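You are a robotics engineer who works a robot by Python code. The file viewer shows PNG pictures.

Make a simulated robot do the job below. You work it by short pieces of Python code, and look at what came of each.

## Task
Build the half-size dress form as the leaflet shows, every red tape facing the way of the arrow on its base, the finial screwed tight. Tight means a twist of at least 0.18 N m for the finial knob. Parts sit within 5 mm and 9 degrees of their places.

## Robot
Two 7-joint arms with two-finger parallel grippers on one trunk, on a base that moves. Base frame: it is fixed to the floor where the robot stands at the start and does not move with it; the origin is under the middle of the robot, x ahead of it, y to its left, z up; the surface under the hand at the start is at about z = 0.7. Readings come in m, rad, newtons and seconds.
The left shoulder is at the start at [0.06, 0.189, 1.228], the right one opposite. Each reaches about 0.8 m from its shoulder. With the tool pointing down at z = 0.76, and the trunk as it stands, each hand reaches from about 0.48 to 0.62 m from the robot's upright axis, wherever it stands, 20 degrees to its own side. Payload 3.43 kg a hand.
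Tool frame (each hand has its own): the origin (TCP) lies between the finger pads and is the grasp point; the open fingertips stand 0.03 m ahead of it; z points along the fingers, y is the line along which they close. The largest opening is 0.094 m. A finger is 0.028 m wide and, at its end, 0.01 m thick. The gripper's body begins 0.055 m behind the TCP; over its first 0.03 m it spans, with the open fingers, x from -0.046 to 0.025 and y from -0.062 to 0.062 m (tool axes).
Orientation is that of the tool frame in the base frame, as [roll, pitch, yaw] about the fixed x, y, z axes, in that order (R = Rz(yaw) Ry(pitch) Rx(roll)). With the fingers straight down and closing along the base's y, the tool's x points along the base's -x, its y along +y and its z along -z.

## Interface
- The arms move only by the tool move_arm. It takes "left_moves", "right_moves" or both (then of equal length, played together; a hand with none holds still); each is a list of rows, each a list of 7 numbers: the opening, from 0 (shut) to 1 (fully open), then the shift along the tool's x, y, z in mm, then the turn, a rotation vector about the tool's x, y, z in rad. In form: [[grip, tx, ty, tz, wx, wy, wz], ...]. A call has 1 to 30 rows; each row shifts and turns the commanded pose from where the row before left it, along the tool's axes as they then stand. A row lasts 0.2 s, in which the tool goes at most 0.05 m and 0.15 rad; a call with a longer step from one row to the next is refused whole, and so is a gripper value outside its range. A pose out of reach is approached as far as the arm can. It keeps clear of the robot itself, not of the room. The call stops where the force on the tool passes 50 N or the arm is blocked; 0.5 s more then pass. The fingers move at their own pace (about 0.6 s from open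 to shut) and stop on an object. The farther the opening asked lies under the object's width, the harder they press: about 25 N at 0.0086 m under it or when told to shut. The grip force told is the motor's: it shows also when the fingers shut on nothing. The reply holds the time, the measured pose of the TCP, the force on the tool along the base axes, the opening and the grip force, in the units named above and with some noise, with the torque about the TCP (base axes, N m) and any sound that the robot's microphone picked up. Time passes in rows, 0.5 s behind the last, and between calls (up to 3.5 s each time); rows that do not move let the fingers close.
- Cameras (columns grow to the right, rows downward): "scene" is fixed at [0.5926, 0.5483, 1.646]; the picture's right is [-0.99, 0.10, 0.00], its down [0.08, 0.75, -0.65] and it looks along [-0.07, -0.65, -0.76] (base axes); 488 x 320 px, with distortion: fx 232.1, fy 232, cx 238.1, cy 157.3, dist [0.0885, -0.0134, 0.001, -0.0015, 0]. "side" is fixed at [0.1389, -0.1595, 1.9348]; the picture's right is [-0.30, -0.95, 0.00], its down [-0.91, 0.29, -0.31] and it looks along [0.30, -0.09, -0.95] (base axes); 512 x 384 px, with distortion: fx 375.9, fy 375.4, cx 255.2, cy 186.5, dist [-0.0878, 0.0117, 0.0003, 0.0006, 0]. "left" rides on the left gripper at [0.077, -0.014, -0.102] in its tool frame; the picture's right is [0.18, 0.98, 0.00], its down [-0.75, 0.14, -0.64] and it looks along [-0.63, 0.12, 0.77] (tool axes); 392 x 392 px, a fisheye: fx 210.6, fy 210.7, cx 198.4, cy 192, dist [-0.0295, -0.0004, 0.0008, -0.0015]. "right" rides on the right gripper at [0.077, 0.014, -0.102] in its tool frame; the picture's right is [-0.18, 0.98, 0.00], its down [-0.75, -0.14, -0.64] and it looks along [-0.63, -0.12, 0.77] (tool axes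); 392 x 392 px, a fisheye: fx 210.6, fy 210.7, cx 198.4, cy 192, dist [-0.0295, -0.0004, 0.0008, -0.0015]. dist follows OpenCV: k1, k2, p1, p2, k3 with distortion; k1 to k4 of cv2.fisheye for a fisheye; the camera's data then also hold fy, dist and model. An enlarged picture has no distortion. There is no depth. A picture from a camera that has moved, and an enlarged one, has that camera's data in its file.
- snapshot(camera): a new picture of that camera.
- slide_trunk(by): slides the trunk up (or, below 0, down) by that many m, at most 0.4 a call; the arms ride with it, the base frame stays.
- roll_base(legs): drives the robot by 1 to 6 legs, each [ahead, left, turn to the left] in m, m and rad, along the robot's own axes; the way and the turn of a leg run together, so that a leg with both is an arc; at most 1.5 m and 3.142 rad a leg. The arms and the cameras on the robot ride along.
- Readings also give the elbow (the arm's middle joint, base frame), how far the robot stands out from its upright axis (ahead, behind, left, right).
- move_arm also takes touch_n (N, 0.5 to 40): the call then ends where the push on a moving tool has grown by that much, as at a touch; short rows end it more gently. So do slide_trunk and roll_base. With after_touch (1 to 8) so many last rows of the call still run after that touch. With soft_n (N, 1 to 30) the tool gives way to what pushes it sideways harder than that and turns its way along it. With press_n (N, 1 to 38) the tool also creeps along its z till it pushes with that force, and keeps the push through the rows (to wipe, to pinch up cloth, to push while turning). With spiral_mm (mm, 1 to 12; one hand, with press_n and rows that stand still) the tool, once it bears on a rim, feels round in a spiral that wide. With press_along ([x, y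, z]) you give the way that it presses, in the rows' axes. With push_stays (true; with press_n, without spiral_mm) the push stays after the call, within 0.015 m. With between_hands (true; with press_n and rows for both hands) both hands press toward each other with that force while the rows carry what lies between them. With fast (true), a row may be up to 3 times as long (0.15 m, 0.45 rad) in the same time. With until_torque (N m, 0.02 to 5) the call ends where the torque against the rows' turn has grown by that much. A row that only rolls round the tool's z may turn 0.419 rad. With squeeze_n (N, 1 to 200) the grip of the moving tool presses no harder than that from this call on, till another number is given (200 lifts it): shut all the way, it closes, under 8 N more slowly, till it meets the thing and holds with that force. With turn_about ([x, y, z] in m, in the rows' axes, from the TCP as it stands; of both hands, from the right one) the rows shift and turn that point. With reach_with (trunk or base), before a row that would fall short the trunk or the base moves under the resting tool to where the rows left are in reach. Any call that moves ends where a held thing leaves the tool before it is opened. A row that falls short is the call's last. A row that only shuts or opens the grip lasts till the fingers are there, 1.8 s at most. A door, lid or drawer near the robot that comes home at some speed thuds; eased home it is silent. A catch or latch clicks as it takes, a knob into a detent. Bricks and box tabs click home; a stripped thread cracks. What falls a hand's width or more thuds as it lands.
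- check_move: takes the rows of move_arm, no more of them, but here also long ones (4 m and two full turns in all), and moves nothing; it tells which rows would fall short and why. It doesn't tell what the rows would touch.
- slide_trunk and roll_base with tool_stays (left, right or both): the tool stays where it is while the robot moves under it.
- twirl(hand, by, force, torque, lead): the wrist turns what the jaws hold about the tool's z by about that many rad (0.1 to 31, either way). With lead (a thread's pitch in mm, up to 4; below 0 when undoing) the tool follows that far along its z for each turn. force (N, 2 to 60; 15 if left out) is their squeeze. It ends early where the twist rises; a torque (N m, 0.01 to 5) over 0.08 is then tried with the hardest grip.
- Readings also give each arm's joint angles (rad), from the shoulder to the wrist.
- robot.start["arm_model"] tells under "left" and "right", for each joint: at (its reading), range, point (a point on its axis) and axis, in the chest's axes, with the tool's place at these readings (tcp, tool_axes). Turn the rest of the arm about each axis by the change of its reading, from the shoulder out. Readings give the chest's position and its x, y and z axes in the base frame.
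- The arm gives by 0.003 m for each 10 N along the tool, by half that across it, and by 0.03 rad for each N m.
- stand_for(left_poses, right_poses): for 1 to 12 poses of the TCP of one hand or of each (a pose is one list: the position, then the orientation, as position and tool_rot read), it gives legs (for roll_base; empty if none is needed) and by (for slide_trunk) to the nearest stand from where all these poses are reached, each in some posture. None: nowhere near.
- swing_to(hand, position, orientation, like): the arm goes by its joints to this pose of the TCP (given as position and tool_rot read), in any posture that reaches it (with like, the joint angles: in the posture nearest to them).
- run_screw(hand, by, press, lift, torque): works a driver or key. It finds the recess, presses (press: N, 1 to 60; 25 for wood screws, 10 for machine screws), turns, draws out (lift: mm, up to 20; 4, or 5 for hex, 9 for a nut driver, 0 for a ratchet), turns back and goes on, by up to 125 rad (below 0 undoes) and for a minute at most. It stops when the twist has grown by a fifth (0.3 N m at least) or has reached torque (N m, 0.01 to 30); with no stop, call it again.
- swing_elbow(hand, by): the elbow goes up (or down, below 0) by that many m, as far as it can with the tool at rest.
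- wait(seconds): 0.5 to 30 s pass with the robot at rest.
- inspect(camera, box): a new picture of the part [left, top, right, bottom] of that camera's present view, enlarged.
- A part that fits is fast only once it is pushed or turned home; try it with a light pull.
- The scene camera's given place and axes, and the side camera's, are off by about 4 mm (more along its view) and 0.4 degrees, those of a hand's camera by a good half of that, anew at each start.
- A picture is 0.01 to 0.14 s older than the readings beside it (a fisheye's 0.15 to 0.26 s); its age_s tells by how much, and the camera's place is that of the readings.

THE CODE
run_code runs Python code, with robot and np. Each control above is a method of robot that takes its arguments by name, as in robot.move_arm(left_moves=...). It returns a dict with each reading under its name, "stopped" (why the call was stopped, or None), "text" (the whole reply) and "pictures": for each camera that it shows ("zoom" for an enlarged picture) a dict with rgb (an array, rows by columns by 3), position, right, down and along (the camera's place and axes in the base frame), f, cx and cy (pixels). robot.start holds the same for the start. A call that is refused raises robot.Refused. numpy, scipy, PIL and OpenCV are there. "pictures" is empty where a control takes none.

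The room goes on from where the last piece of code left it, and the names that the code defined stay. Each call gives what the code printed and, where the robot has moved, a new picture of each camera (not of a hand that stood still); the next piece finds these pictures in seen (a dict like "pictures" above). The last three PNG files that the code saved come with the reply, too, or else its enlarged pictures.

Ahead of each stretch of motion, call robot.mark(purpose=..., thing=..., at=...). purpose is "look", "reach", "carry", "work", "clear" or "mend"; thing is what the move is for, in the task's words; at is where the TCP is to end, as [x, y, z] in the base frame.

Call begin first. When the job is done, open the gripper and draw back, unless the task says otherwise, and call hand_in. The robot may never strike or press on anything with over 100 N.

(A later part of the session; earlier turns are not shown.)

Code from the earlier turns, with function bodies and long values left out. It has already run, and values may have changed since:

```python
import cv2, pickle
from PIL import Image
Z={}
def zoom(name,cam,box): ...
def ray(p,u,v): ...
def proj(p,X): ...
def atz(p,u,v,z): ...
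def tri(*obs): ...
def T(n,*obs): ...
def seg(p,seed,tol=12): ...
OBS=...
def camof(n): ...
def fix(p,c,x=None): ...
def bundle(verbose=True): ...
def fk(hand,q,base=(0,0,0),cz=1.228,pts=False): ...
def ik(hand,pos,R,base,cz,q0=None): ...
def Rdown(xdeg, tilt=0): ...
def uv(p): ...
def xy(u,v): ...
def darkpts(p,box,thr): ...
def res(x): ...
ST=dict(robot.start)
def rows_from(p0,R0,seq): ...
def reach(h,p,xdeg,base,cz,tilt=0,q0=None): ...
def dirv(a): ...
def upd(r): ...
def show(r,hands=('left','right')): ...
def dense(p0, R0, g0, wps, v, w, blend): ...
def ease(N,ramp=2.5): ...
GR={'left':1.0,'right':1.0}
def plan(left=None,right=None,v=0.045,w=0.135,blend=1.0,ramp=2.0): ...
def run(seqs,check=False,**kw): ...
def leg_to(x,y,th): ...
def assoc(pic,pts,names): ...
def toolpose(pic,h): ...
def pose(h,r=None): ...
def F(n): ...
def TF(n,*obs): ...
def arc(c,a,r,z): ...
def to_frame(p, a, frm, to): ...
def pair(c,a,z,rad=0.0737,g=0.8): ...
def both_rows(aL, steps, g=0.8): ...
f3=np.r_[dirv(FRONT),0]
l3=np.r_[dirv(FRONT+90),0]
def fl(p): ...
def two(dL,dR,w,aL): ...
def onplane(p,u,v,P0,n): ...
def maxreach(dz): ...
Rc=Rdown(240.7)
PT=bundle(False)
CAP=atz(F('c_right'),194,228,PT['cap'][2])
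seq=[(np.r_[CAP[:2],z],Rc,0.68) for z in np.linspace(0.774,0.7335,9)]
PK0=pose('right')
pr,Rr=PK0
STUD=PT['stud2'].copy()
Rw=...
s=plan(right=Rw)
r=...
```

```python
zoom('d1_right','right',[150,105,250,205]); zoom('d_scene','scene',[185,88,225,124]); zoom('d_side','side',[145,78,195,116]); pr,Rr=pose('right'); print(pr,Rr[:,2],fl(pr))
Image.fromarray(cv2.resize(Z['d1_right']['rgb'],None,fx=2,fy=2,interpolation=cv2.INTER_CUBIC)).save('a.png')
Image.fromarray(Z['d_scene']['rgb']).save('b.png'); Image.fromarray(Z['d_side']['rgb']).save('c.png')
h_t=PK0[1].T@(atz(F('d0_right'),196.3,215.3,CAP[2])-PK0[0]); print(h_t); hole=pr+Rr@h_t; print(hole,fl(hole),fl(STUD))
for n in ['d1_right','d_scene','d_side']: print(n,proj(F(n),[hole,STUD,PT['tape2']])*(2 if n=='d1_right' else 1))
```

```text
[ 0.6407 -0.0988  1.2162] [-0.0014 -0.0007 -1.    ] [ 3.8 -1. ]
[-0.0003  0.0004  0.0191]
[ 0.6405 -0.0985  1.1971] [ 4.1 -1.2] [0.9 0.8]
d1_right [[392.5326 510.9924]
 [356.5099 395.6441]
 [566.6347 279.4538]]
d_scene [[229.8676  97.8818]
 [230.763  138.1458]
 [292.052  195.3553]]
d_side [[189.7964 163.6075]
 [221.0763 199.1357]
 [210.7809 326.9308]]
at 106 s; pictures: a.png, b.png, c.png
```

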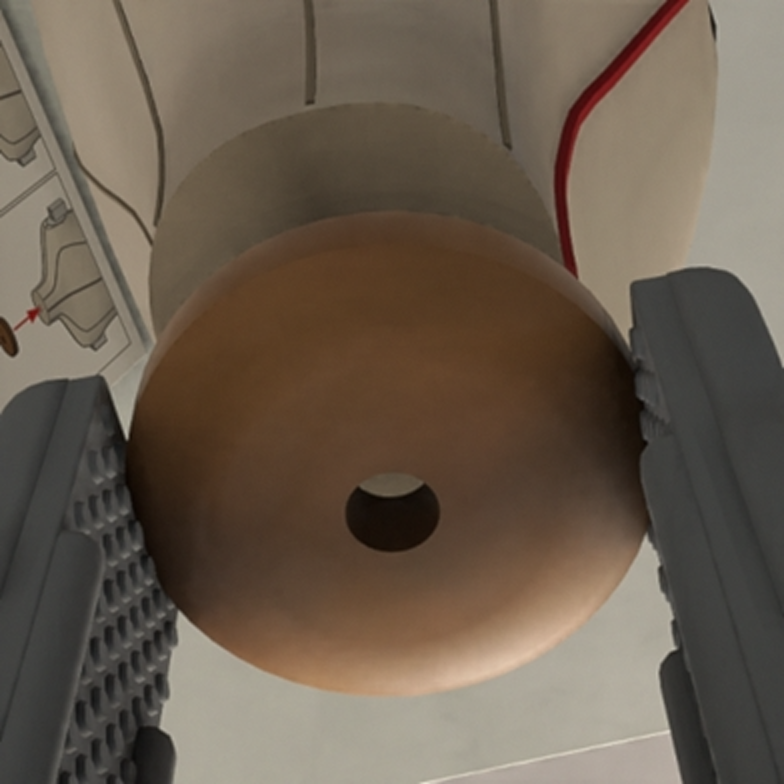

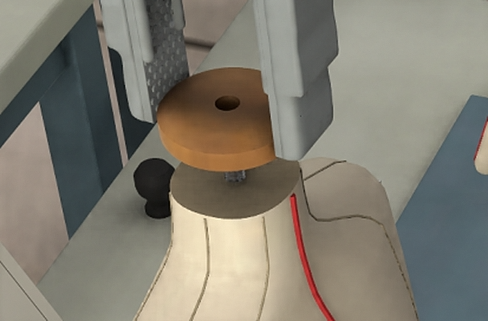

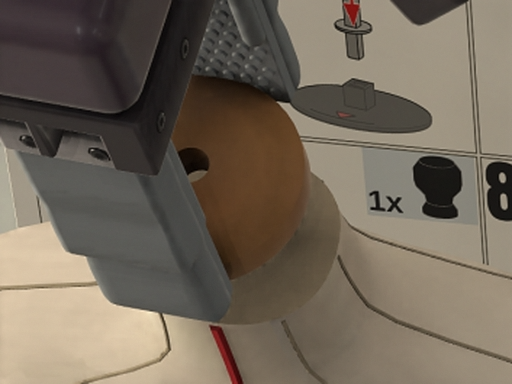

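```python
h2=TF('hole',('d1_right',392.5/2-.25,511/2-.25),('d_scene',228,103),('d_side',192,162.5)); t2=TF('tape',('d1_right',571/2,277/2),('d_scene',293,195.5),('d_side',213,326))
print(fl(h2),fl(t2),fl(PT['tape2']),Rr.T@(h2-pr))
cor=np.r_[(STUD+(t2-PT['tape2'])*0.7-h2)[:2],0]; print(cor@f3,cor@l3)
seq=[(pr+cor*0.6+[0,0,-0.001],Rr,0),(pr+cor+[0,0,-0.003],Rr,0)]+[(pr+cor+[0,0,-z],Rr,0) for z in np.linspace(0.005,0.030,10)]
r=run({'right':seq},touch_n=3)
p2,R2=pose('right'); print(p2,R2[:,2],fl(p2),pr[2]-p2[2])
```

```text
hole [ 0.6414 -0.0982  1.1955] [0.5 0.3 0.7]
tape [ 0.6214 -0.0901  1.1585] [0.3 0.3 0.5]
[ 3.4 -1.8] [24.9  0.1] [24.7 -0.2] [-0.0009 -0.0003  0.0207]
-0.0023793462926469944 0.0028507823104215392
t 109.4 stopped: stopped in row 12 (right hand): the force on the tool changed by as much as was asked; the commanded pose now lies on the row's line, as far along as the tool got
right [ 0.6418 -0.1037  1.191 ] xhead -119.1 z [-0.002  -0.0023 -1.    ] F [-0.3, 0.3, 0.6] T [0.03, -0.01, -0.03] gap 0.0491 25.1 q [-0.44  0.2   0.26  1.91  0.    0.78 -0.25]
  > right joints allow a turn about the tool's z of: [3.142, -2.618]
  > stopped in row 12 (right hand): the force on the tool changed by as much as was asked; the commanded pose now lies on the row's line, as far along as the tool got
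base [0.2795, -0.1985, 0.379] chest [0.2799, -0.2012, 1.2813]
[ 0.6419 -0.1014  1.192 ] [-0.001  -0.0009 -1.    ] [1.5 0.8] 0.02420060071694241
at 109 s; pictures: scene, right, side
```

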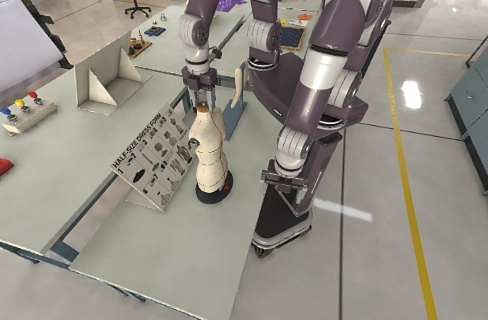

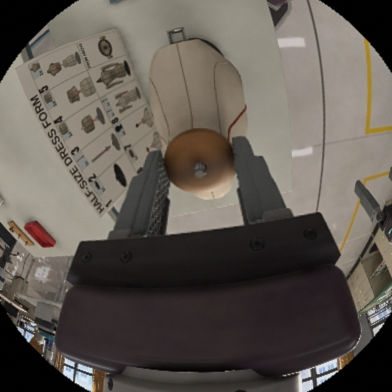

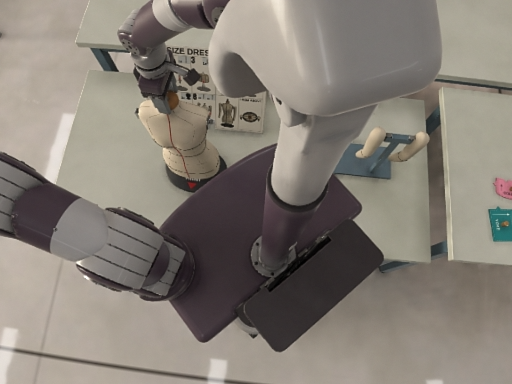

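```python
robot.mark(purpose="clear",thing="neck cap",at=[float(p2[0]),float(p2[1]),1.225])
r=upd(robot.move_arm(right_moves=[[0.66,0,0,0,0,0,0]])); GR['right']=0.66
pr,Rr=pose('right'); FIN=PT['fin'].copy(); print(FIN)
robot.mark(purpose="reach",thing="finial knob",at=[float(FIN[0]),float(FIN[1]),0.745])
Rw=[(pr+[0,0,0.036],Rc,0.66,0.02),(np.r_[xy(0.76,-0.02),1.215],Rc,0.62),(np.r_[xy(0.90,-0.25),1.05],Rc,0.58),([*FIN[:2],0.90],Rc,0.55),([*FIN[:2],0.79],Rc,0.55,0.04)]
s=plan(right=Rw,blend=0.8); print(np.array([np.r_[uv(x[0]),x[0][2]] for x in s['right']])); r=run(s,check=True)
if 'every row' in r['text']: r=run(s)
```

```text
[ 0.7443 -0.683   0.7302]
[[ 0.629   0.1648  1.1971]
 [ 0.629   0.1648  1.2118]
 [ 0.637   0.1534  1.2243]
 [ 0.6585  0.1232  1.2252]
 [ 0.6839  0.0873  1.2227]
 [ 0.7093  0.0514  1.2201]
 [ 0.7348  0.0156  1.2175]
 [ 0.7588 -0.0194  1.2102]
 [ 0.7797 -0.0523  1.1918]
 [ 0.7992 -0.0844  1.1688]
 [ 0.8187 -0.1165  1.1458]
 [ 0.8382 -0.1485  1.1228]
 [ 0.8578 -0.1806  1.0998]
 [ 0.8773 -0.2127  1.0768]
 [ 0.8959 -0.2427  1.0516]
 [ 0.9116 -0.2658  1.0188]
 [ 0.9256 -0.2848  0.9816]
 [ 0.9395 -0.3037  0.9443]
 [ 0.9514 -0.3199  0.9068]
 [ 0.956  -0.3262  0.8683]
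 [ 0.956  -0.3262  0.8291]
 [ 0.956  -0.3262  0.7998]
 [ 0.956  -0.3262  0.79  ]]
23 rows: every row is in reach
t 115.7 stopped: None
right [ 0.7452 -0.6884  0.7913] xhead -119.3 z [ 0.0019  0.0001 -1.    ] F [0.2, -0.1, -0.3] T [-0.03, 0.01, -0.01] gap 0.0522 0.1 q [ 1.15  1.58  0.22  0.79  0.    0.55 -1.83]
  > right joints allow a turn about the tool's z of: [4.712, -1.047]
base [0.2795, -0.1985, 0.379] chest [0.2805, -0.2031, 1.2814]
at 116 s; pictures: scene, right, side
```

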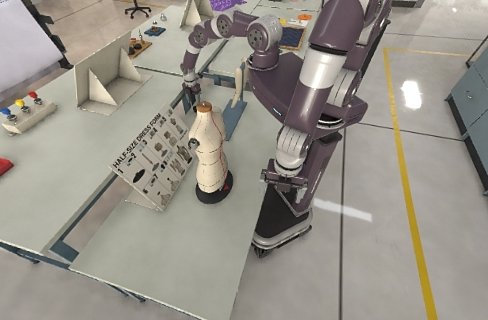

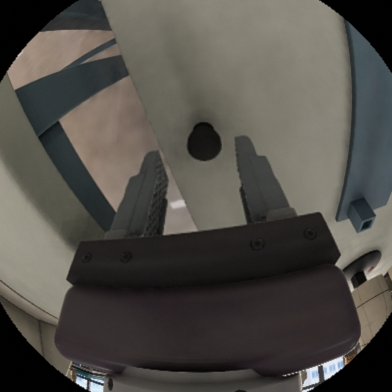

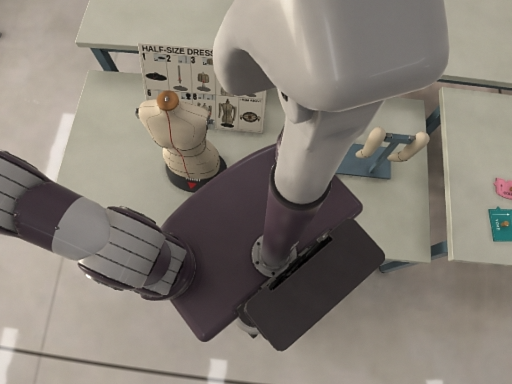

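```python
zoom('e_right','right',[175,112,235,172]); zoom('e_scene','scene',[170,92,225,128]); zoom('e_side','side',[143,80,193,118]); pr,Rr=pose('right'); print(pr,Rr[:,2])
im=np.clip(Z['e_right']['rgb'].astype(float)*2.2,0,255).astype(np.uint8)
Image.fromarray(cv2.resize(im,None,fx=2,fy=2,interpolation=cv2.INTER_CUBIC)).save('a.png')
Image.fromarray(cv2.resize(Z['e_scene']['rgb'],None,fx=2,fy=2,interpolation=cv2.INTER_CUBIC)).save('b.png'); Image.fromarray(Z['e_side']['rgb']).save('c.png')
print(Z['e_right']['f'],proj(F('e_right'),[FIN,[*FIN[:2],.702]])*2,proj(F('e_scene'),[FIN,[*FIN[:2],.702],STUD])*2,proj(F('e_side'),STUD))
```

```text
[ 0.745  -0.6891  0.7904] [ 0.0014  0.0005 -1.    ]
1261.2 [[382.2653 455.5004]
 [373.4014 286.7841]] [[444.1117 285.6591]
 [455.1239 349.2312]
 [593.6469 205.9274]] [[240.6926 179.5494]]
at 116 s; pictures: a.png, b.png, c.png
```

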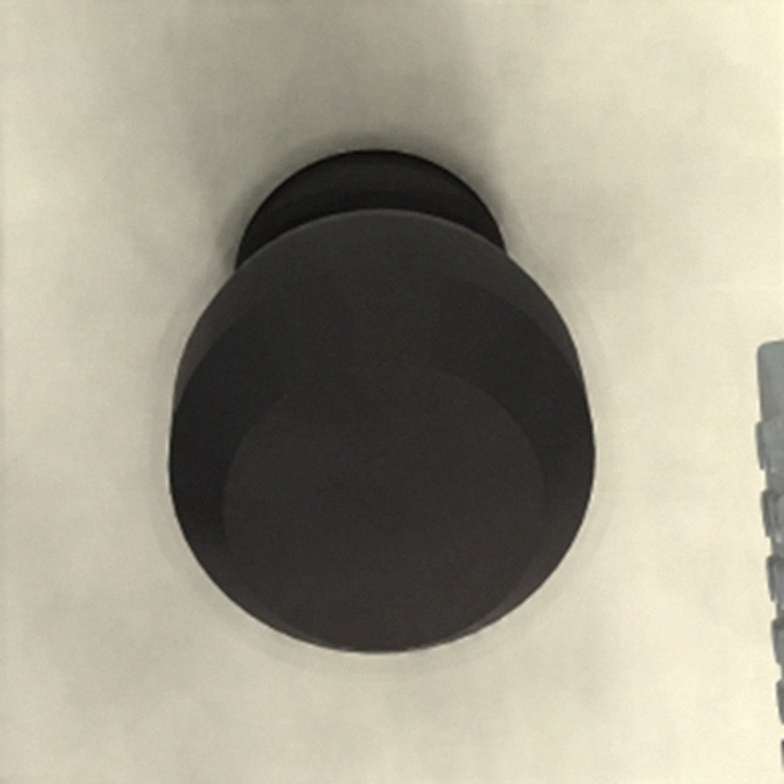

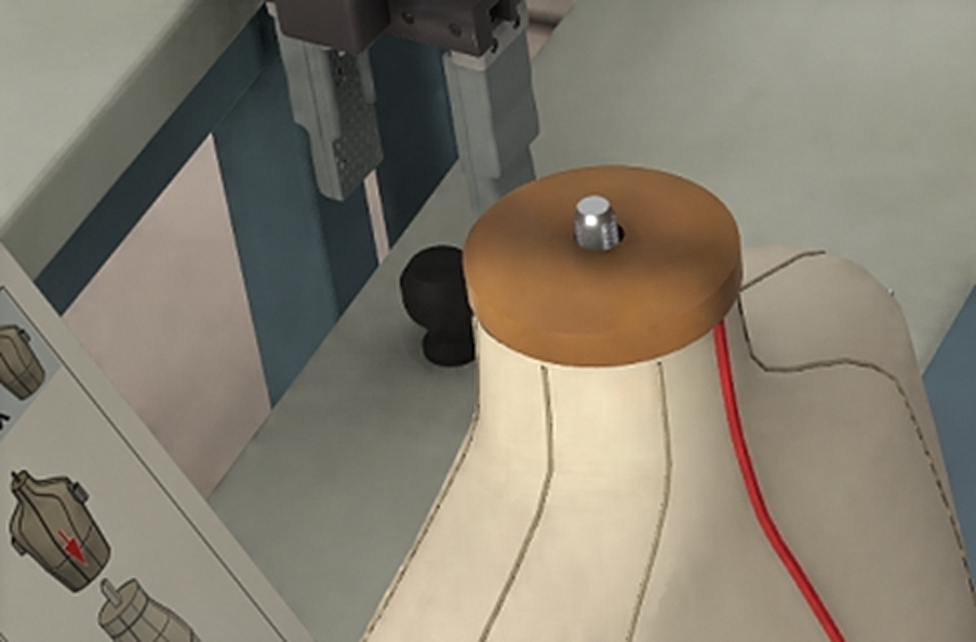

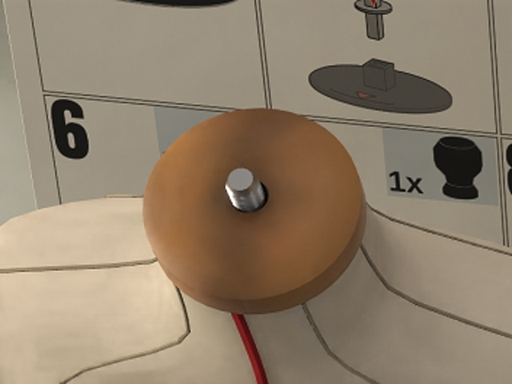

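```python
FB=atz(F('e_right'),373/2-.25,284/2-.25,0.7025); FW=atz(F('e_right'),382/2-.25,460/2-.25,0.731); print(FB,FW)
FA=(FB+FW)[:2]/2
s=plan(right=[([*FA,0.768],Rc,0.5),([*FA,0.7425],Rc,0.46)],v=0.018); r=run(s)
```

```text
[ 0.744  -0.6834  0.7025] [ 0.7443 -0.6831  0.731 ]
t 117.4 stopped: None
right [ 0.7458 -0.6805  0.7422] xhead -119.4 z [-0.0032 -0.0005 -1.    ] F [-0.5, 0.3, 1.0] T [0.01, 0.0, -0.02] gap 0.0433 0.1 q [ 1.13  1.83  0.12  0.59 -0.    0.61 -1.82]
  > right joints allow a turn about the tool's z of: [4.712, -1.222]
base [0.2795, -0.1985, 0.379] chest [0.2805, -0.2031, 1.2814]
at 117 s; pictures: scene, right, side
```

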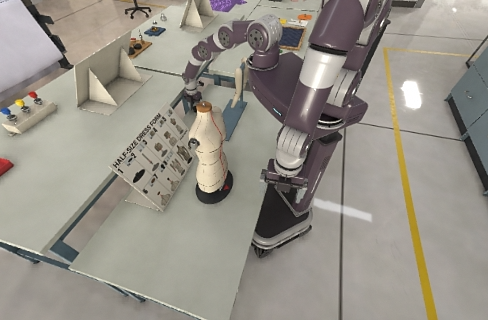

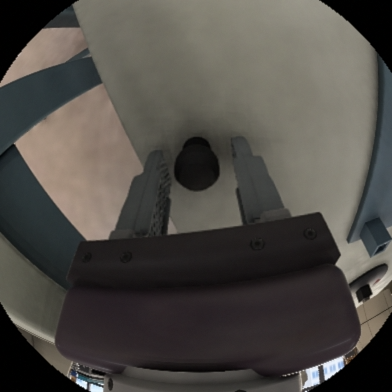

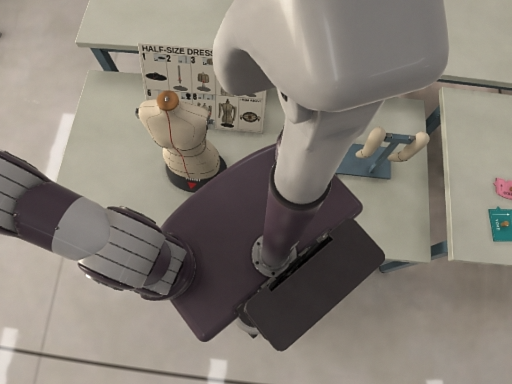

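```python
zoom('g0_right','right',[160,125,240,205]); pr,Rr=pose('right'); print(pr,Rr[:,2],Rr.T@(np.r_[FA,0.731]-pr))
im=np.clip(Z['g0_right']['rgb'].astype(float)*2.2,0,255).astype(np.uint8); im=cv2.resize(im,None,fx=2,fy=2,interpolation=cv2.INTER_CUBIC)
def ring(im,pic,c,R,rad,col=(0,255,0),k=2):
    P=[c+R@[rad*np.cos(t),rad*np.sin(t),0] for t in np.linspace(0,2*np.pi,24,endpoint=False)]
    for q in proj(F(pic),P): cv2.circle(im,(int(round(q[0]*k+.5)),int(round(q[1]*k+.5))),2,col,-1)
ring(im,'g0_right',np.r_[FA,0.731],np.eye(3),0.015); ring(im,'g0_right',np.r_[FA,0.7025],np.eye(3),0.011,(255,0,0))
Image.fromarray(im).save('a.png')
```

```text
[ 0.7464 -0.6797  0.7413] [-0.0039  0.0016 -0.9999] [0.0043 0.0002 0.0103]
at 117 s; pictures: a.png
```

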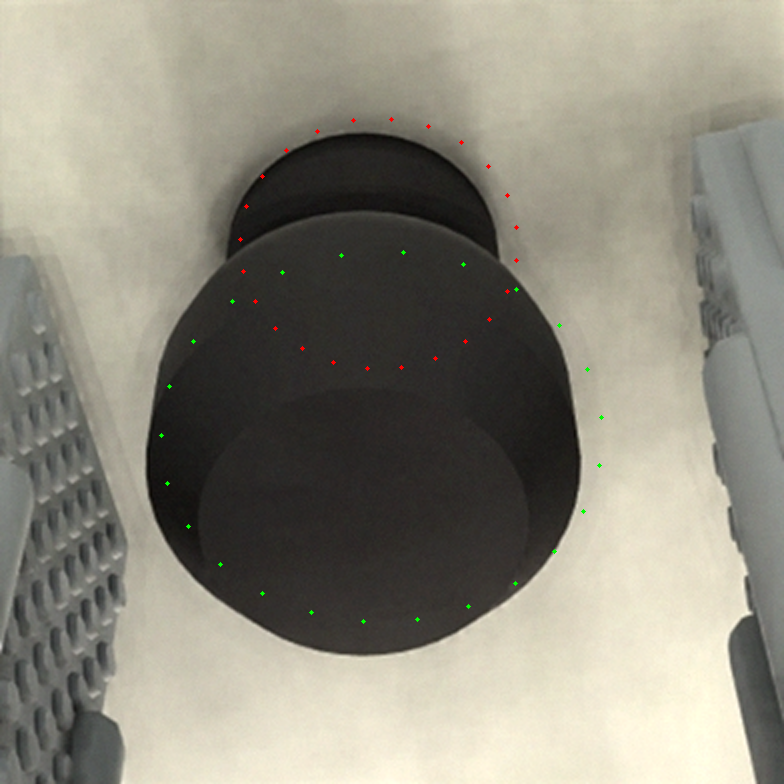

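```python
a=TF('foot',('e_right',373/2-.25,284/2-.25),('g0_right',363/2-.25,255/2-.25)); b=TF('ring',('e_right',382/2-.25,460/2-.25),('g0_right',363.5/2-.25,466/2-.25)); c=TF('top',('e_right',384/2-.25,510/2-.25),('g0_right',363.5/2-.25,521/2-.25))
for X in (a,b,c): print(Rr.T@(X-pr))
for z in (.702,.704,.706): print(z,Rr.T@(atz(F('g0_right'),363/2-.25,255/2-.25,z)-pr))
# range from apparent size of the widest ring
def width(pic,u1,u2,v):
    return np.arccos(ray(F(pic),u1/2,v/2)[1]@ray(F(pic),u2/2,v/2)[1])
w1=width('e_right',169,595,460); w2=width('g0_right',147,580,462); print(w1,w2)
for D in (0.029,0.030,0.031):
    o,d=ray(F('g0_right'),363.5/2,466/2); X=o+d*D/2/np.tan(w2/2); o,d=ray(F('e_right'),382/2,460/2); Y=o+d*D/2/np.tan(w1/2); print(D,Rr.T@(X-pr),Rr.T@(Y-pr))
```

```text
foot [ 0.7414 -0.6877  0.7134] [0.5 0.5]
ring [ 0.7419 -0.6871  0.7396] [0.5 0.5]
top [ 0.743  -0.6857  0.743 ] [0.5 0.5]
[0.0095 0.0003 0.0279]
[0.0087 0.0003 0.0017]
[ 0.007   0.     -0.0017]
0.702 [ 0.0037 -0.0013  0.0393]
0.704 [ 0.0048 -0.0011  0.0373]
0.706 [ 0.0058 -0.0009  0.0353]
0.16431180752821523 0.21903283875772897
0.029 [ 0.0049 -0.0009  0.0078] [0.0062 0.0005 0.0061]
0.03 [ 0.0023 -0.0014  0.0115] [0.0034 0.0001 0.0115]
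0.031 [-0.0002 -0.0019  0.0153] [ 0.0006 -0.0003  0.0169]
at 117 s; pictures: none, as the robot has not moved
```

```python
r=upd(robot.move_arm(right_moves=[[0.44,1.0,-0.3,0,0,0,0],[0.42,1.0,-0.3,0,0,0,0],[0.40,1.0,-0.3,0,0,0,0],[0.0,0,0,0,0,0,0]])); GR['right']=0; show(r,['right'])
```

```text
t 118.8 stopped: None
right [ 0.7435 -0.6833  0.7419] xhead -119.3 z [ 0.001   0.0006 -1.    ] F [0.2, 0.2, -0.7] T [-0.01, 0.02, 0.02] gap 0.0283 25.3 q [ 1.14  1.82  0.12  0.59  0.    0.6  -1.83]
  > right joints allow a turn about the tool's z of: [4.712, -1.047]
base [0.2795, -0.1985, 0.379] chest [0.2805, -0.2032, 1.2813]
at 119 s; pictures: scene, right, side
```

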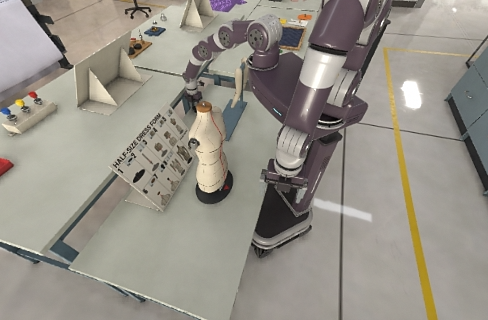

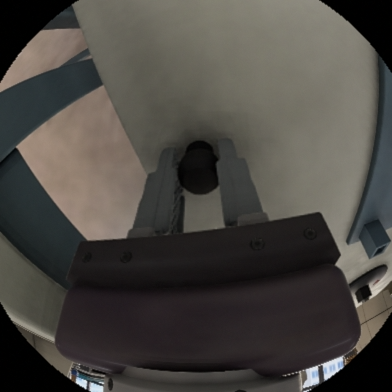

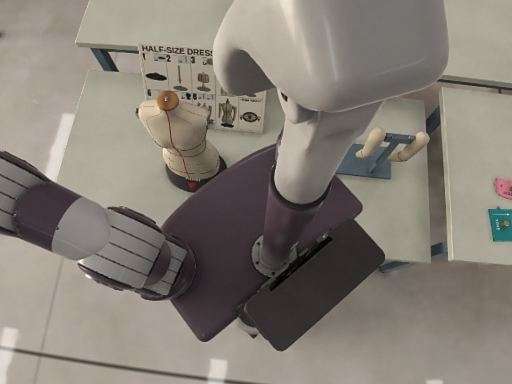

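```python
zoom('g1_right','right',[160,125,240,205]); PF0=pose('right'); pr,Rr=PF0; print(pr,Rr[:,2],Rr.T@(np.r_[FA,0.731]-pr))
im=np.clip(Z['g1_right']['rgb'].astype(float)*2.2,0,255).astype(np.uint8); im=cv2.resize(im,None,fx=2,fy=2,interpolation=cv2.INTER_CUBIC)
ring(im,'g1_right',pr+Rr@[0,0,pr[2]-.731],Rr,0.015); ring(im,'g1_right',pr+Rr@[0,0,pr[2]-.702],Rr,0.0105,(255,0,0))
Image.fromarray(im).save('a.png')
```

```text
[ 0.7438 -0.6836  0.7427] [ 0.004   0.0002 -0.9999] [-0.0004 -0.0001  0.0117]
at 119 s; pictures: a.png
```

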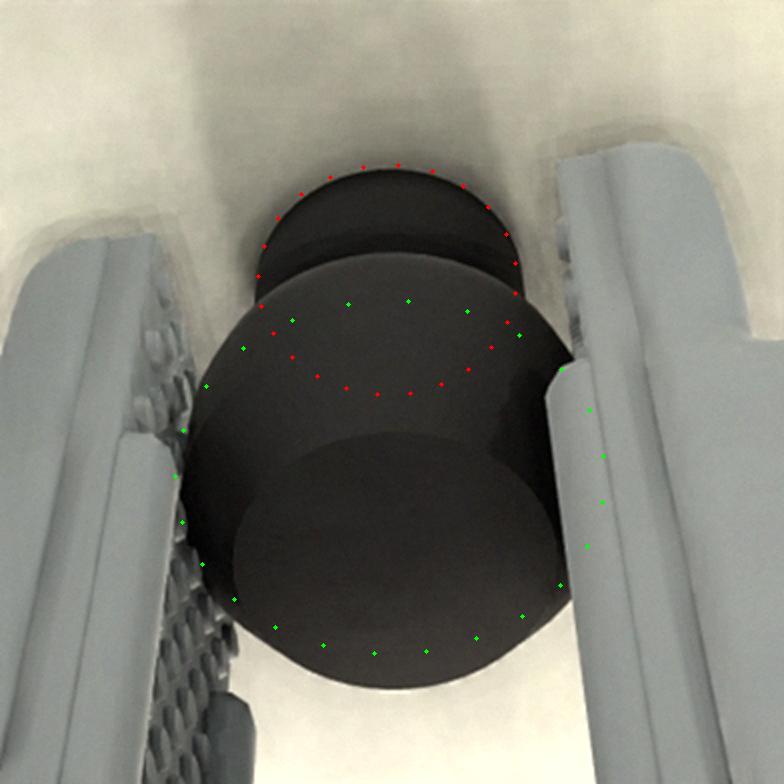

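```python
robot.mark(purpose="carry",thing="finial knob",at=[float(STUD[0]),float(STUD[1]),1.216])
Rw=[(pr+[0,0,0.12],Rc,0,0.04),(np.r_[xy(0.90,-0.25),1.05],Rc,0),(np.r_[xy(0.76,-0.02),1.225],Rc,0),([*STUD[:2],1.234],Rc,0,0.035),([*STUD[:2],1.227],Rc,0,0.012)]
s=plan(right=Rw,ramp=3); r=run(s,check=True)
if 'every row' in r['text']: r=run(s)
```

```text
25 rows: every row is in reach
t 124.7 stopped: None
right [ 0.6459 -0.0992  1.2231] xhead -119.4 z [-0.0047 -0.0031 -1.    ] F [-0.7, 0.6, 0.0] T [-0.01, 0.0, 0.0] gap 0.0283 24.9 q [-0.44  0.13  0.29  1.81  0.    0.91 -0.25]
  > right joints allow a turn about the tool's z of: [3.142, -2.618]
base [0.2795, -0.1985, 0.379] chest [0.28, -0.201, 1.2826]
at 125 s; pictures: scene, right, side
```

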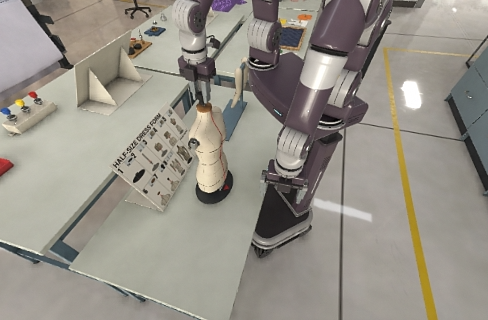

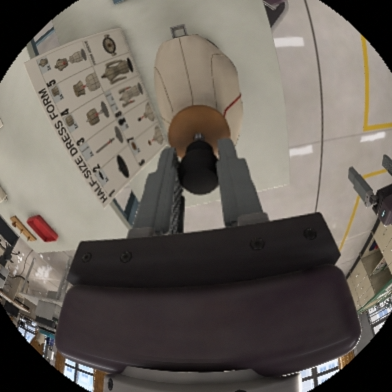

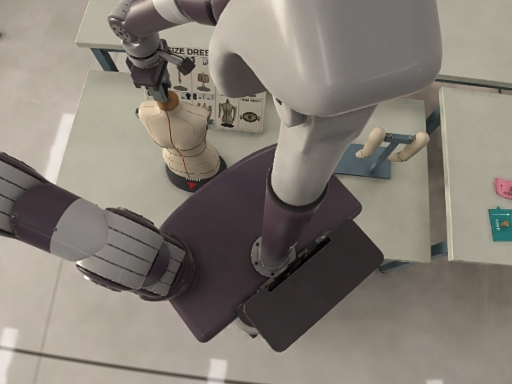

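```python
zoom('h_right','right',[160,115,240,195]); zoom('h_scene','scene',[183,84,223,120]); zoom('h_side','side',[140,76,190,114]); pr,Rr=pose('right'); print(pr,Rr[:,2],fl(pr),fl(STUD))
fb=pr+Rr@[0,0,.0407]; print(fb,fl(fb))
for n,nm in [('h_right','a'),('h_scene','b'),('h_side','c')]:
    im=cv2.resize(np.clip(Z[n]['rgb'].astype(float)*1.3,0,255).astype(np.uint8),None,fx=2,fy=2,interpolation=cv2.INTER_CUBIC)
    ring(im,n,fb,Rr,0.0107,(255,0,0)); ring(im,n,STUD,np.eye(3),0.003,(0,255,0)); ring(im,n,np.r_[STUD[:2],1.171],np.eye(3),0.025,(0,255,255))
    Image.fromarray(im).save(nm+'.png')
```

```text
[ 0.6448 -0.0994  1.2246] [-0.0027  0.0011 -1.    ] [-0.2 -2.3] [0.9 0.8]
[ 0.6447 -0.0994  1.1839] [-0.  -2.3]
at 125 s; pictures: a.png, b.png, c.png
```

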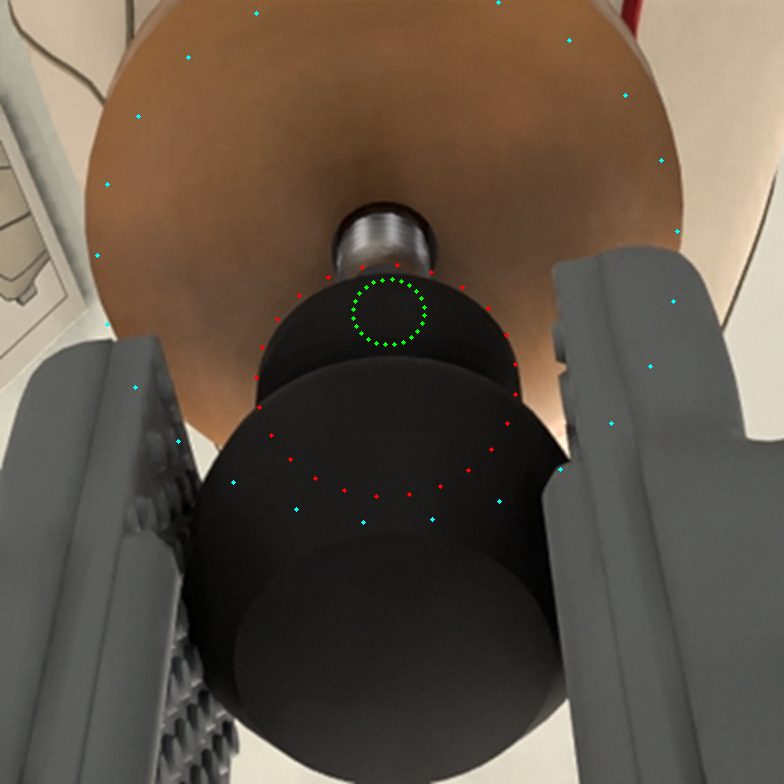

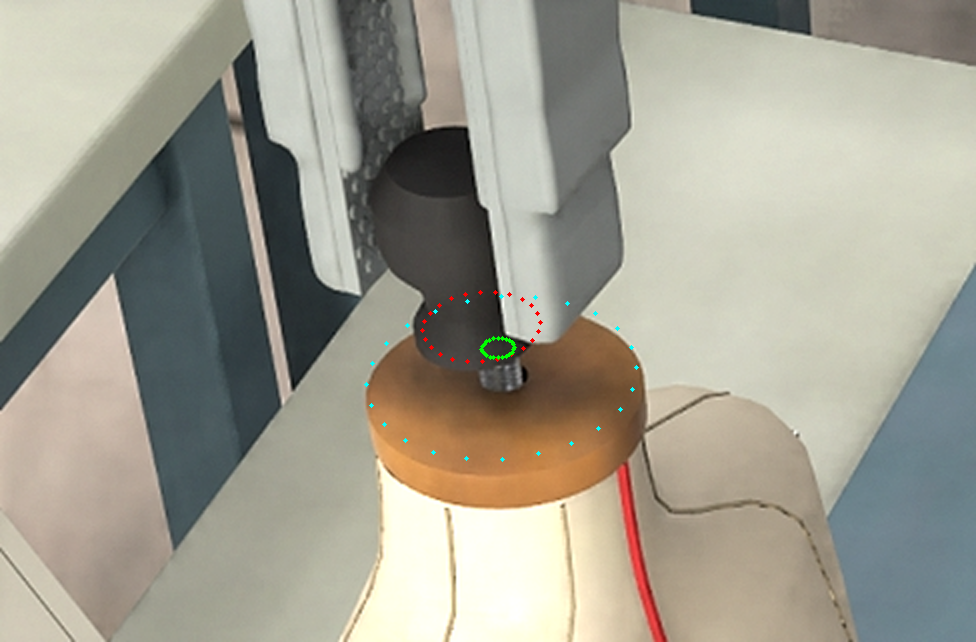

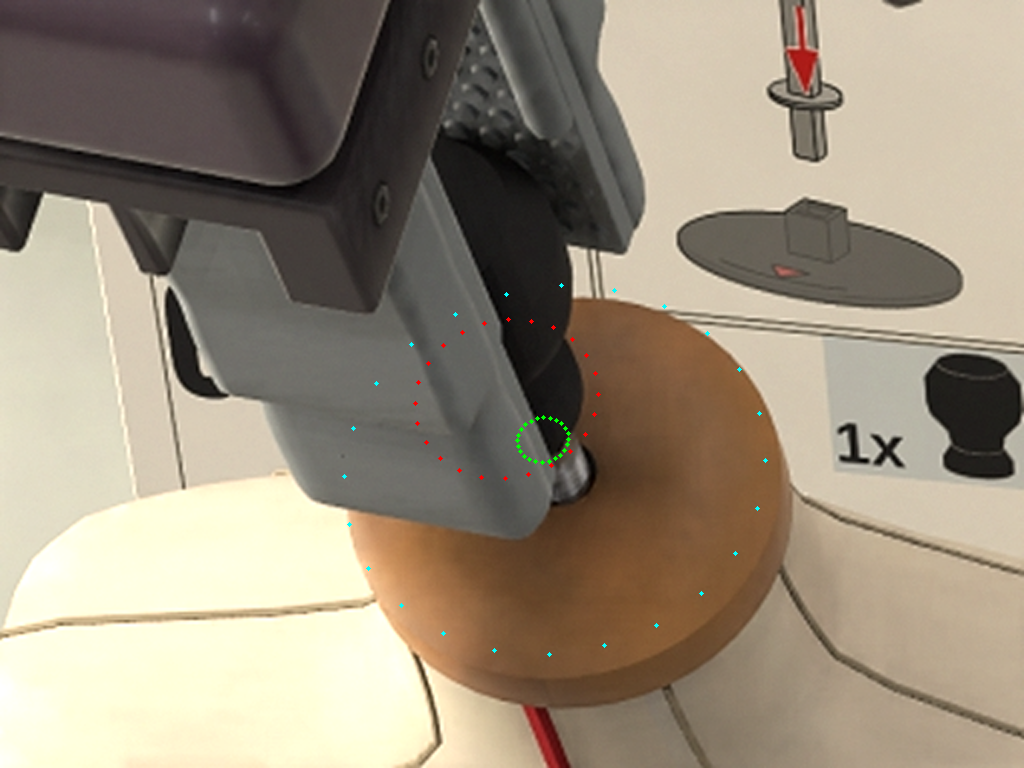

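```python
cor=0.0011*f3+0.0041*l3
seq=[(pr+cor*k+[0,0,-z],Rr,0) for k,z in [(0.35,0.0005),(0.7,0.0012),(1,0.002),(1,0.003)]]+[(pr+cor+[0,0,-z],Rr,0) for z in np.linspace(0.0045,0.0165,9)]
r=run({'right':seq},touch_n=3)
```

```text
t 127.3 stopped: stopped in row 11 (right hand): the force on the tool changed by as much as was asked; the commanded pose now lies on the row's line, as far along as the tool got
right [ 0.6441 -0.1016  1.2165] xhead -119.4 z [-0.0047 -0.0031 -1.    ] F [-0.4, 0.6, -0.4] T [-0.05, -0.02, -0.01] gap 0.0283 25.0 q [-0.44  0.13  0.31  1.83  0.    0.88 -0.25]
  > right joints allow a turn about the tool's z of: [3.142, -2.618]
  > stopped in row 11 (right hand): the force on the tool changed by as much as was asked; the commanded pose now lies on the row's line, as far along as the tool got
base [0.2795, -0.1985, 0.379] chest [0.2802, -0.201, 1.2825]
at 127 s; pictures: scene, right, side
```

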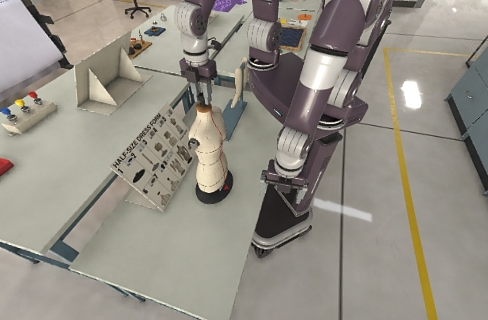

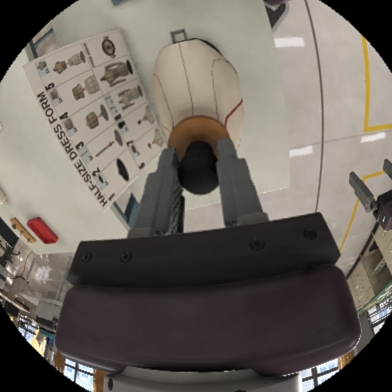

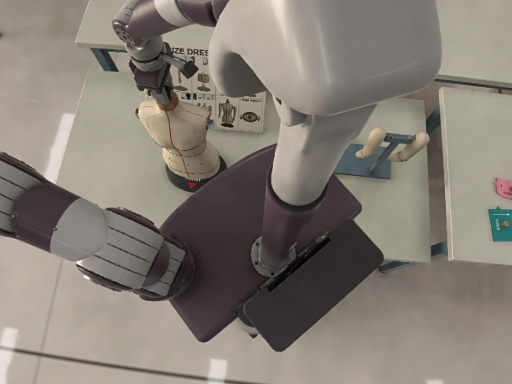

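```python
def lookfin():
    zoom('h_right','right',[160,115,240,195]); zoom('h_scene','scene',[183,84,223,120]); zoom('h_side','side',[140,76,190,114]); pr,Rr=pose('right'); print(pr,Rr[:,2],fl(pr),fl(STUD))
    for n,nm in [('h_right','a'),('h_scene','b'),('h_side','c')]:
        im=cv2.resize(np.clip(Z[n]['rgb'].astype(float)*1.3,0,255).astype(np.uint8),None,fx=2,fy=2,interpolation=cv2.INTER_CUBIC)
        ring(im,n,np.r_[STUD[:2],1.1725],np.eye(3),0.0107,(255,0,0)); ring(im,n,np.r_[STUD[:2],1.170],np.eye(3),0.0255,(0,255,255))
        Image.fromarray(im).save(nm+'.png')
lookfin()
```

```text
[ 0.6439 -0.1027  1.2158] [-0.0034 -0.0007 -1.    ] [-0.9  1. ] [0.9 0.8]
at 127 s; pictures: a.png, b.png, c.png
```

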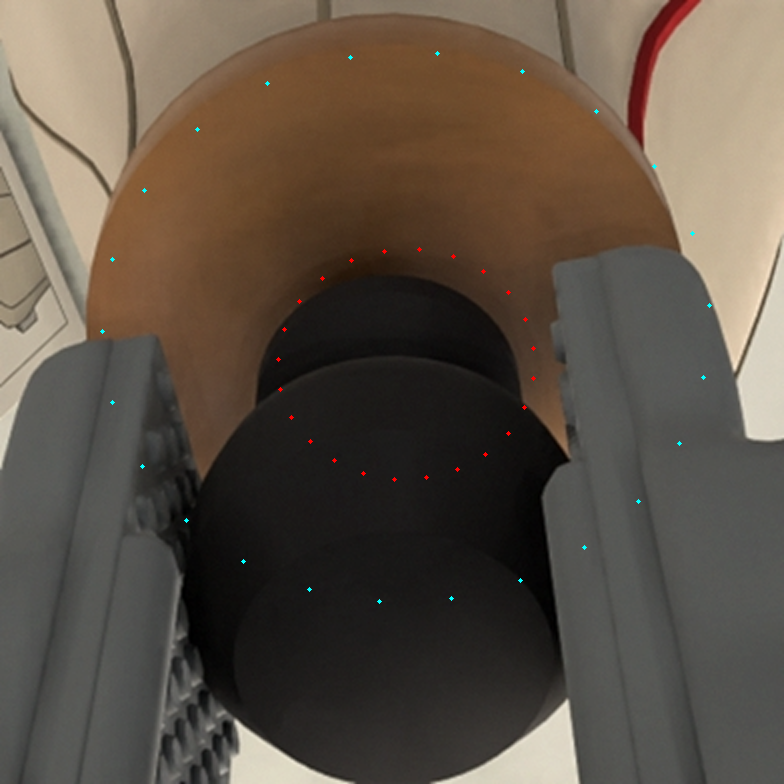

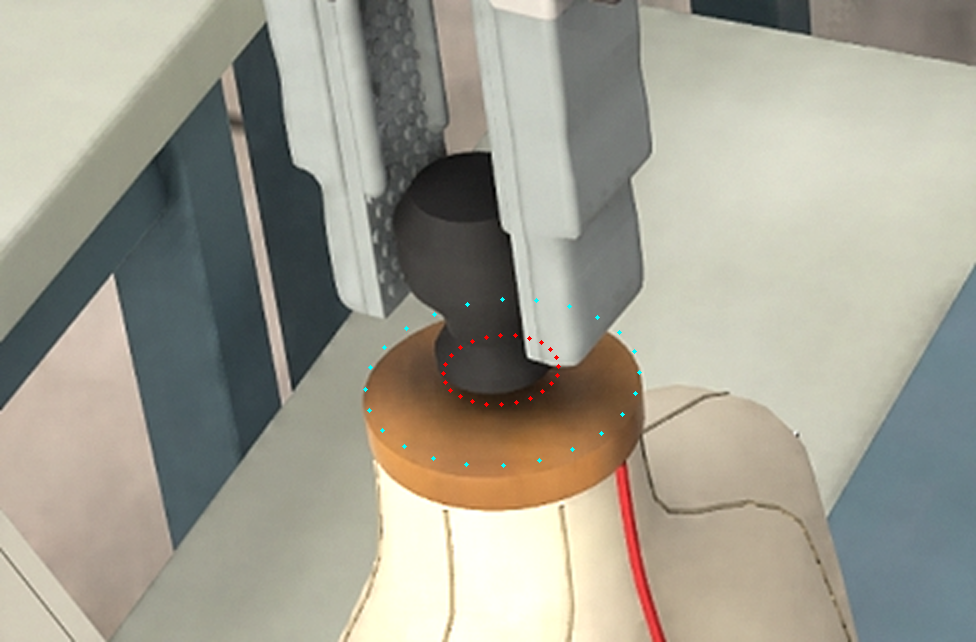

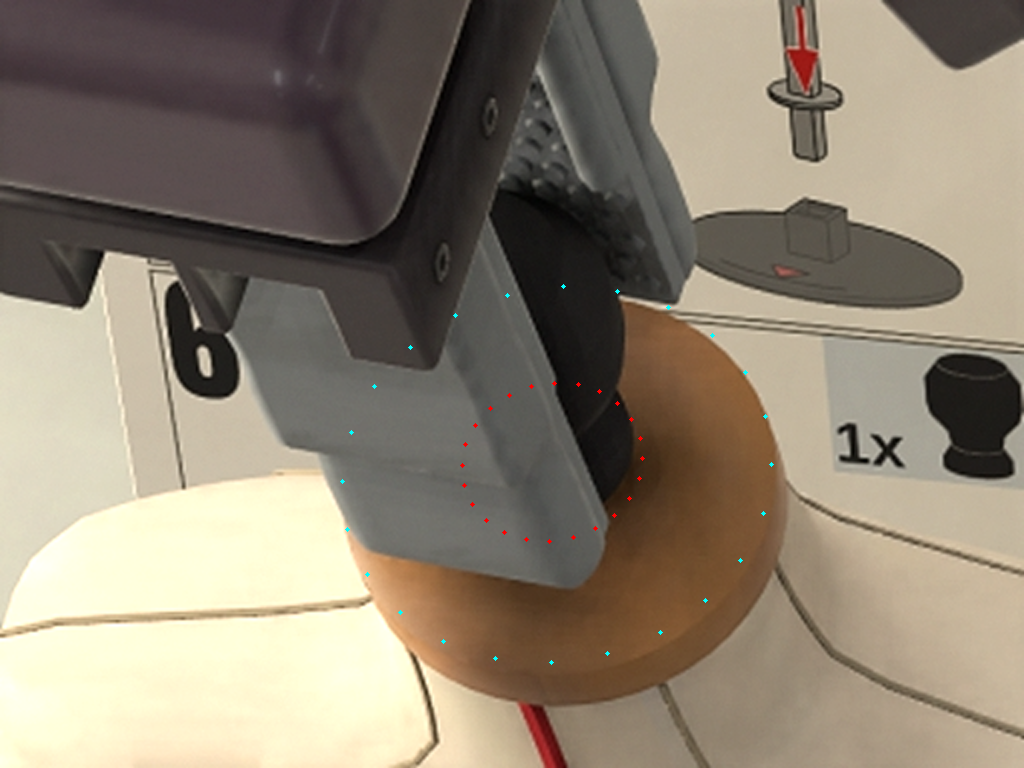

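```python
robot.mark(purpose="work",thing="finial knob",at=[0.6435,-0.1022,1.211])
rows=[[0,0,0,0,0,0,0]]+[[0,0,0,0,0,0,w] for w in (0.2,0.4,0.4,0.4,0.4,0.4,0.4,0.25)]
r=upd(robot.move_arm(right_moves=rows,press_n=4,until_torque=0.15)); show(r,['right'])
pr,Rr=pose('right'); print(pr,Rr[:,2],fl(pr))
```

```text
t 129.6 stopped: None
right [ 0.6435 -0.1015  1.2157] xhead 77.4 z [-0.002  -0.0016 -1.    ] F [1.0, 0.6, 2.6] T [0.11, 0.02, 0.02] gap 0.0283 25.6 q [-0.44  0.12  0.32  1.82  0.    0.88  2.6 ]
  > right joints allow a turn about the tool's z of: [0.349, -5.585]
base [0.2795, -0.1985, 0.379] chest [0.2798, -0.201, 1.2826]
[ 0.6433 -0.1015  1.2163] [-0.0016 -0.0039 -1.    ] [0.2 0.3]
at 130 s; pictures: scene, right, side
```

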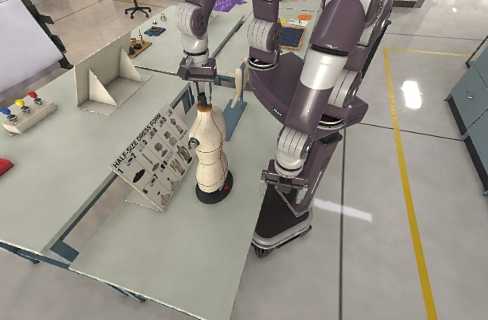

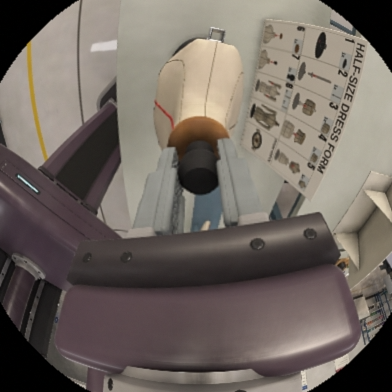

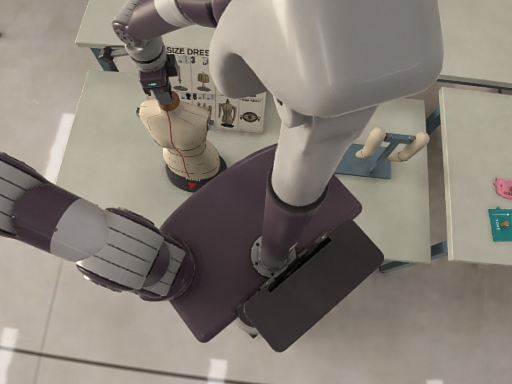

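```python
r=upd(robot.move_arm(right_moves=[[0,0,0,-0.5,0,0,0]]*4+[[0,0,0,0,0,0,0]]*3,touch_n=2.0)); show(r,['right'])
p2,R2=pose('right'); print(p2,p2[2]-pr[2])
```

```text
t 130.4 stopped: stopped in row 2 (right hand): the force on the tool changed by as much as was asked; the commanded pose now lies on the row's line, as far along as the tool got
right [ 0.6437 -0.1019  1.2158] xhead 77.4 z [-0.002  -0.0016 -1.    ] F [-0.3, -0.7, -0.4] T [0.09, 0.01, 0.02] gap 0.0283 25.2 q [-0.44  0.12  0.32  1.83  0.    0.88  2.6 ]
  > right joints allow a turn about the tool's z of: [0.349, -5.585]
  > stopped in row 2 (right hand): the force on the tool changed by as much as was asked; the commanded pose now lies on the row's line, as far along as the tool got
base [0.2795, -0.1985, 0.379] chest [0.2801, -0.201, 1.2825]
[ 0.6435 -0.1019  1.2164] 5.088731780089617e-05
at 130 s; pictures: scene, side
```

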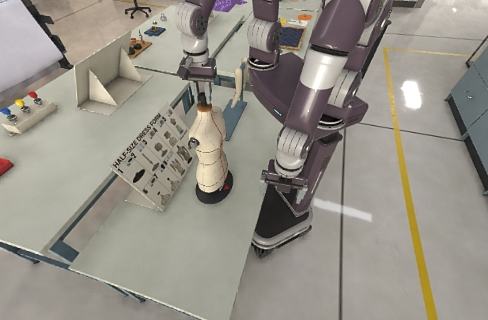

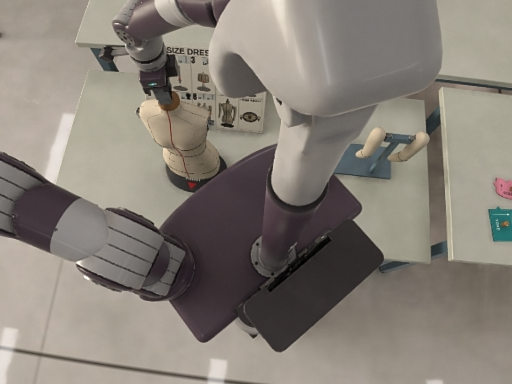

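```python
r=upd(robot.twirl(hand="right",by=31,force=15,torque=0.26,lead=1.25)); show(r,['right'])
print({k:v for k,v in r.items() if k not in ST or not k.startswith(('left','right','pictures','text','chest'))})
```

```text
t 195.1 stopped: None
right [ 0.6404 -0.1035  1.2138] xhead 76.9 z [-0.0058 -0.0048 -1.    ] F [-0.2, 0.4, 0.8] T [0.0, 0.01, -0.01] gap 0.0441 0.0 q [-0.44  0.08  0.4   1.78  0.    0.88  2.61]
  > fingers rolled: 18.85
  > strokes: 7
base [0.2795, -0.1985, 0.379] chest [0.28, -0.201, 1.2826]
{'stopped': None, 'time': 195.1, 'trunk travel left (down, up)': [-0.854, 0.136], 'robot x, y, heading': [0.2795, -0.1985, 0.379], 'stands out': [0.457, 0.252, 0.364, 0.275], 'fingers rolled': 18.85, 'strokes': 7}
at 195 s; pictures: scene, right, side
```

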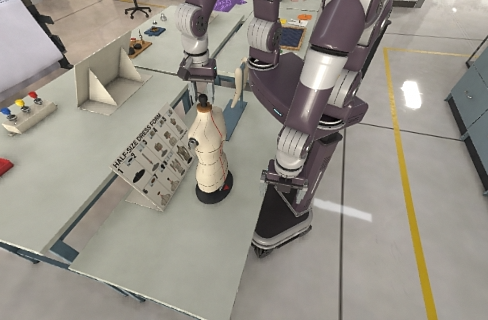

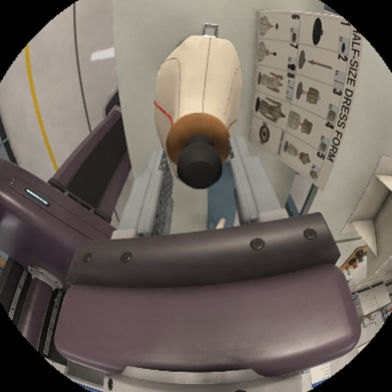

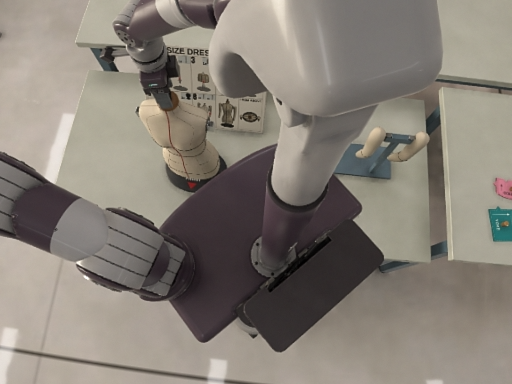

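```python
print(r['text']); lookfin()
```

```text
time: 195.1
left_position: [0.4332, 0.1939, 1.0731]
left_tool_rot: [-3.133, 0.0, -1.89]
left_ft_force: [-0.5, 0.3, 0.2]
left_mean force: [0.02, 0.18, -0.09]
left_ft_torque: [0.0, 0.02, 0.0]
left_finger_gap: 0.0939
left_finger_force: 0.1
left_joint angles: [0.501, -0.037, 0.867, 1.967, 0.024, 0.34, 0.351]
left_elbow: [0.3516, 0.0991, 1.5234]
right_position: [0.6404, -0.1035, 1.2138]
right_tool_rot: [-3.137, 0.006, 1.343]
right_ft_force: [-0.2, 0.4, 0.8]
right_mean force: [0.09, 0.04, -0.11]
right_ft_torque: [0.0, 0.01, -0.01]
right_finger_gap: 0.0441
right_finger_force: 0.0
right_joint angles: [-0.438, 0.08, 0.4, 1.782, 0.002, 0.885, 2.611]
right_elbow: [0.4854, -0.2705, 1.5636]
trunk travel left (down, up): [-0.854, 0.136]
robot x, y, heading: [0.2795, -0.1985, 0.379]
stands out: [0.457, 0.252, 0.364, 0.275]
chest position: [0.28, -0.201, 1.2826]
chest axes: [[0.9306, 0.3659, -0.0009], [-0.3659, 0.9306, -0.0007], [0.0006, 0.001, 1.0]]
fingers rolled: 18.85
strokes: 7
[ 0.6424 -0.102   1.2137] [-0.0055 -0.0034 -1.0001] [0.8 1.1] [0.9 0.8]
at 195 s; pictures: a.png, b.png, c.png
```

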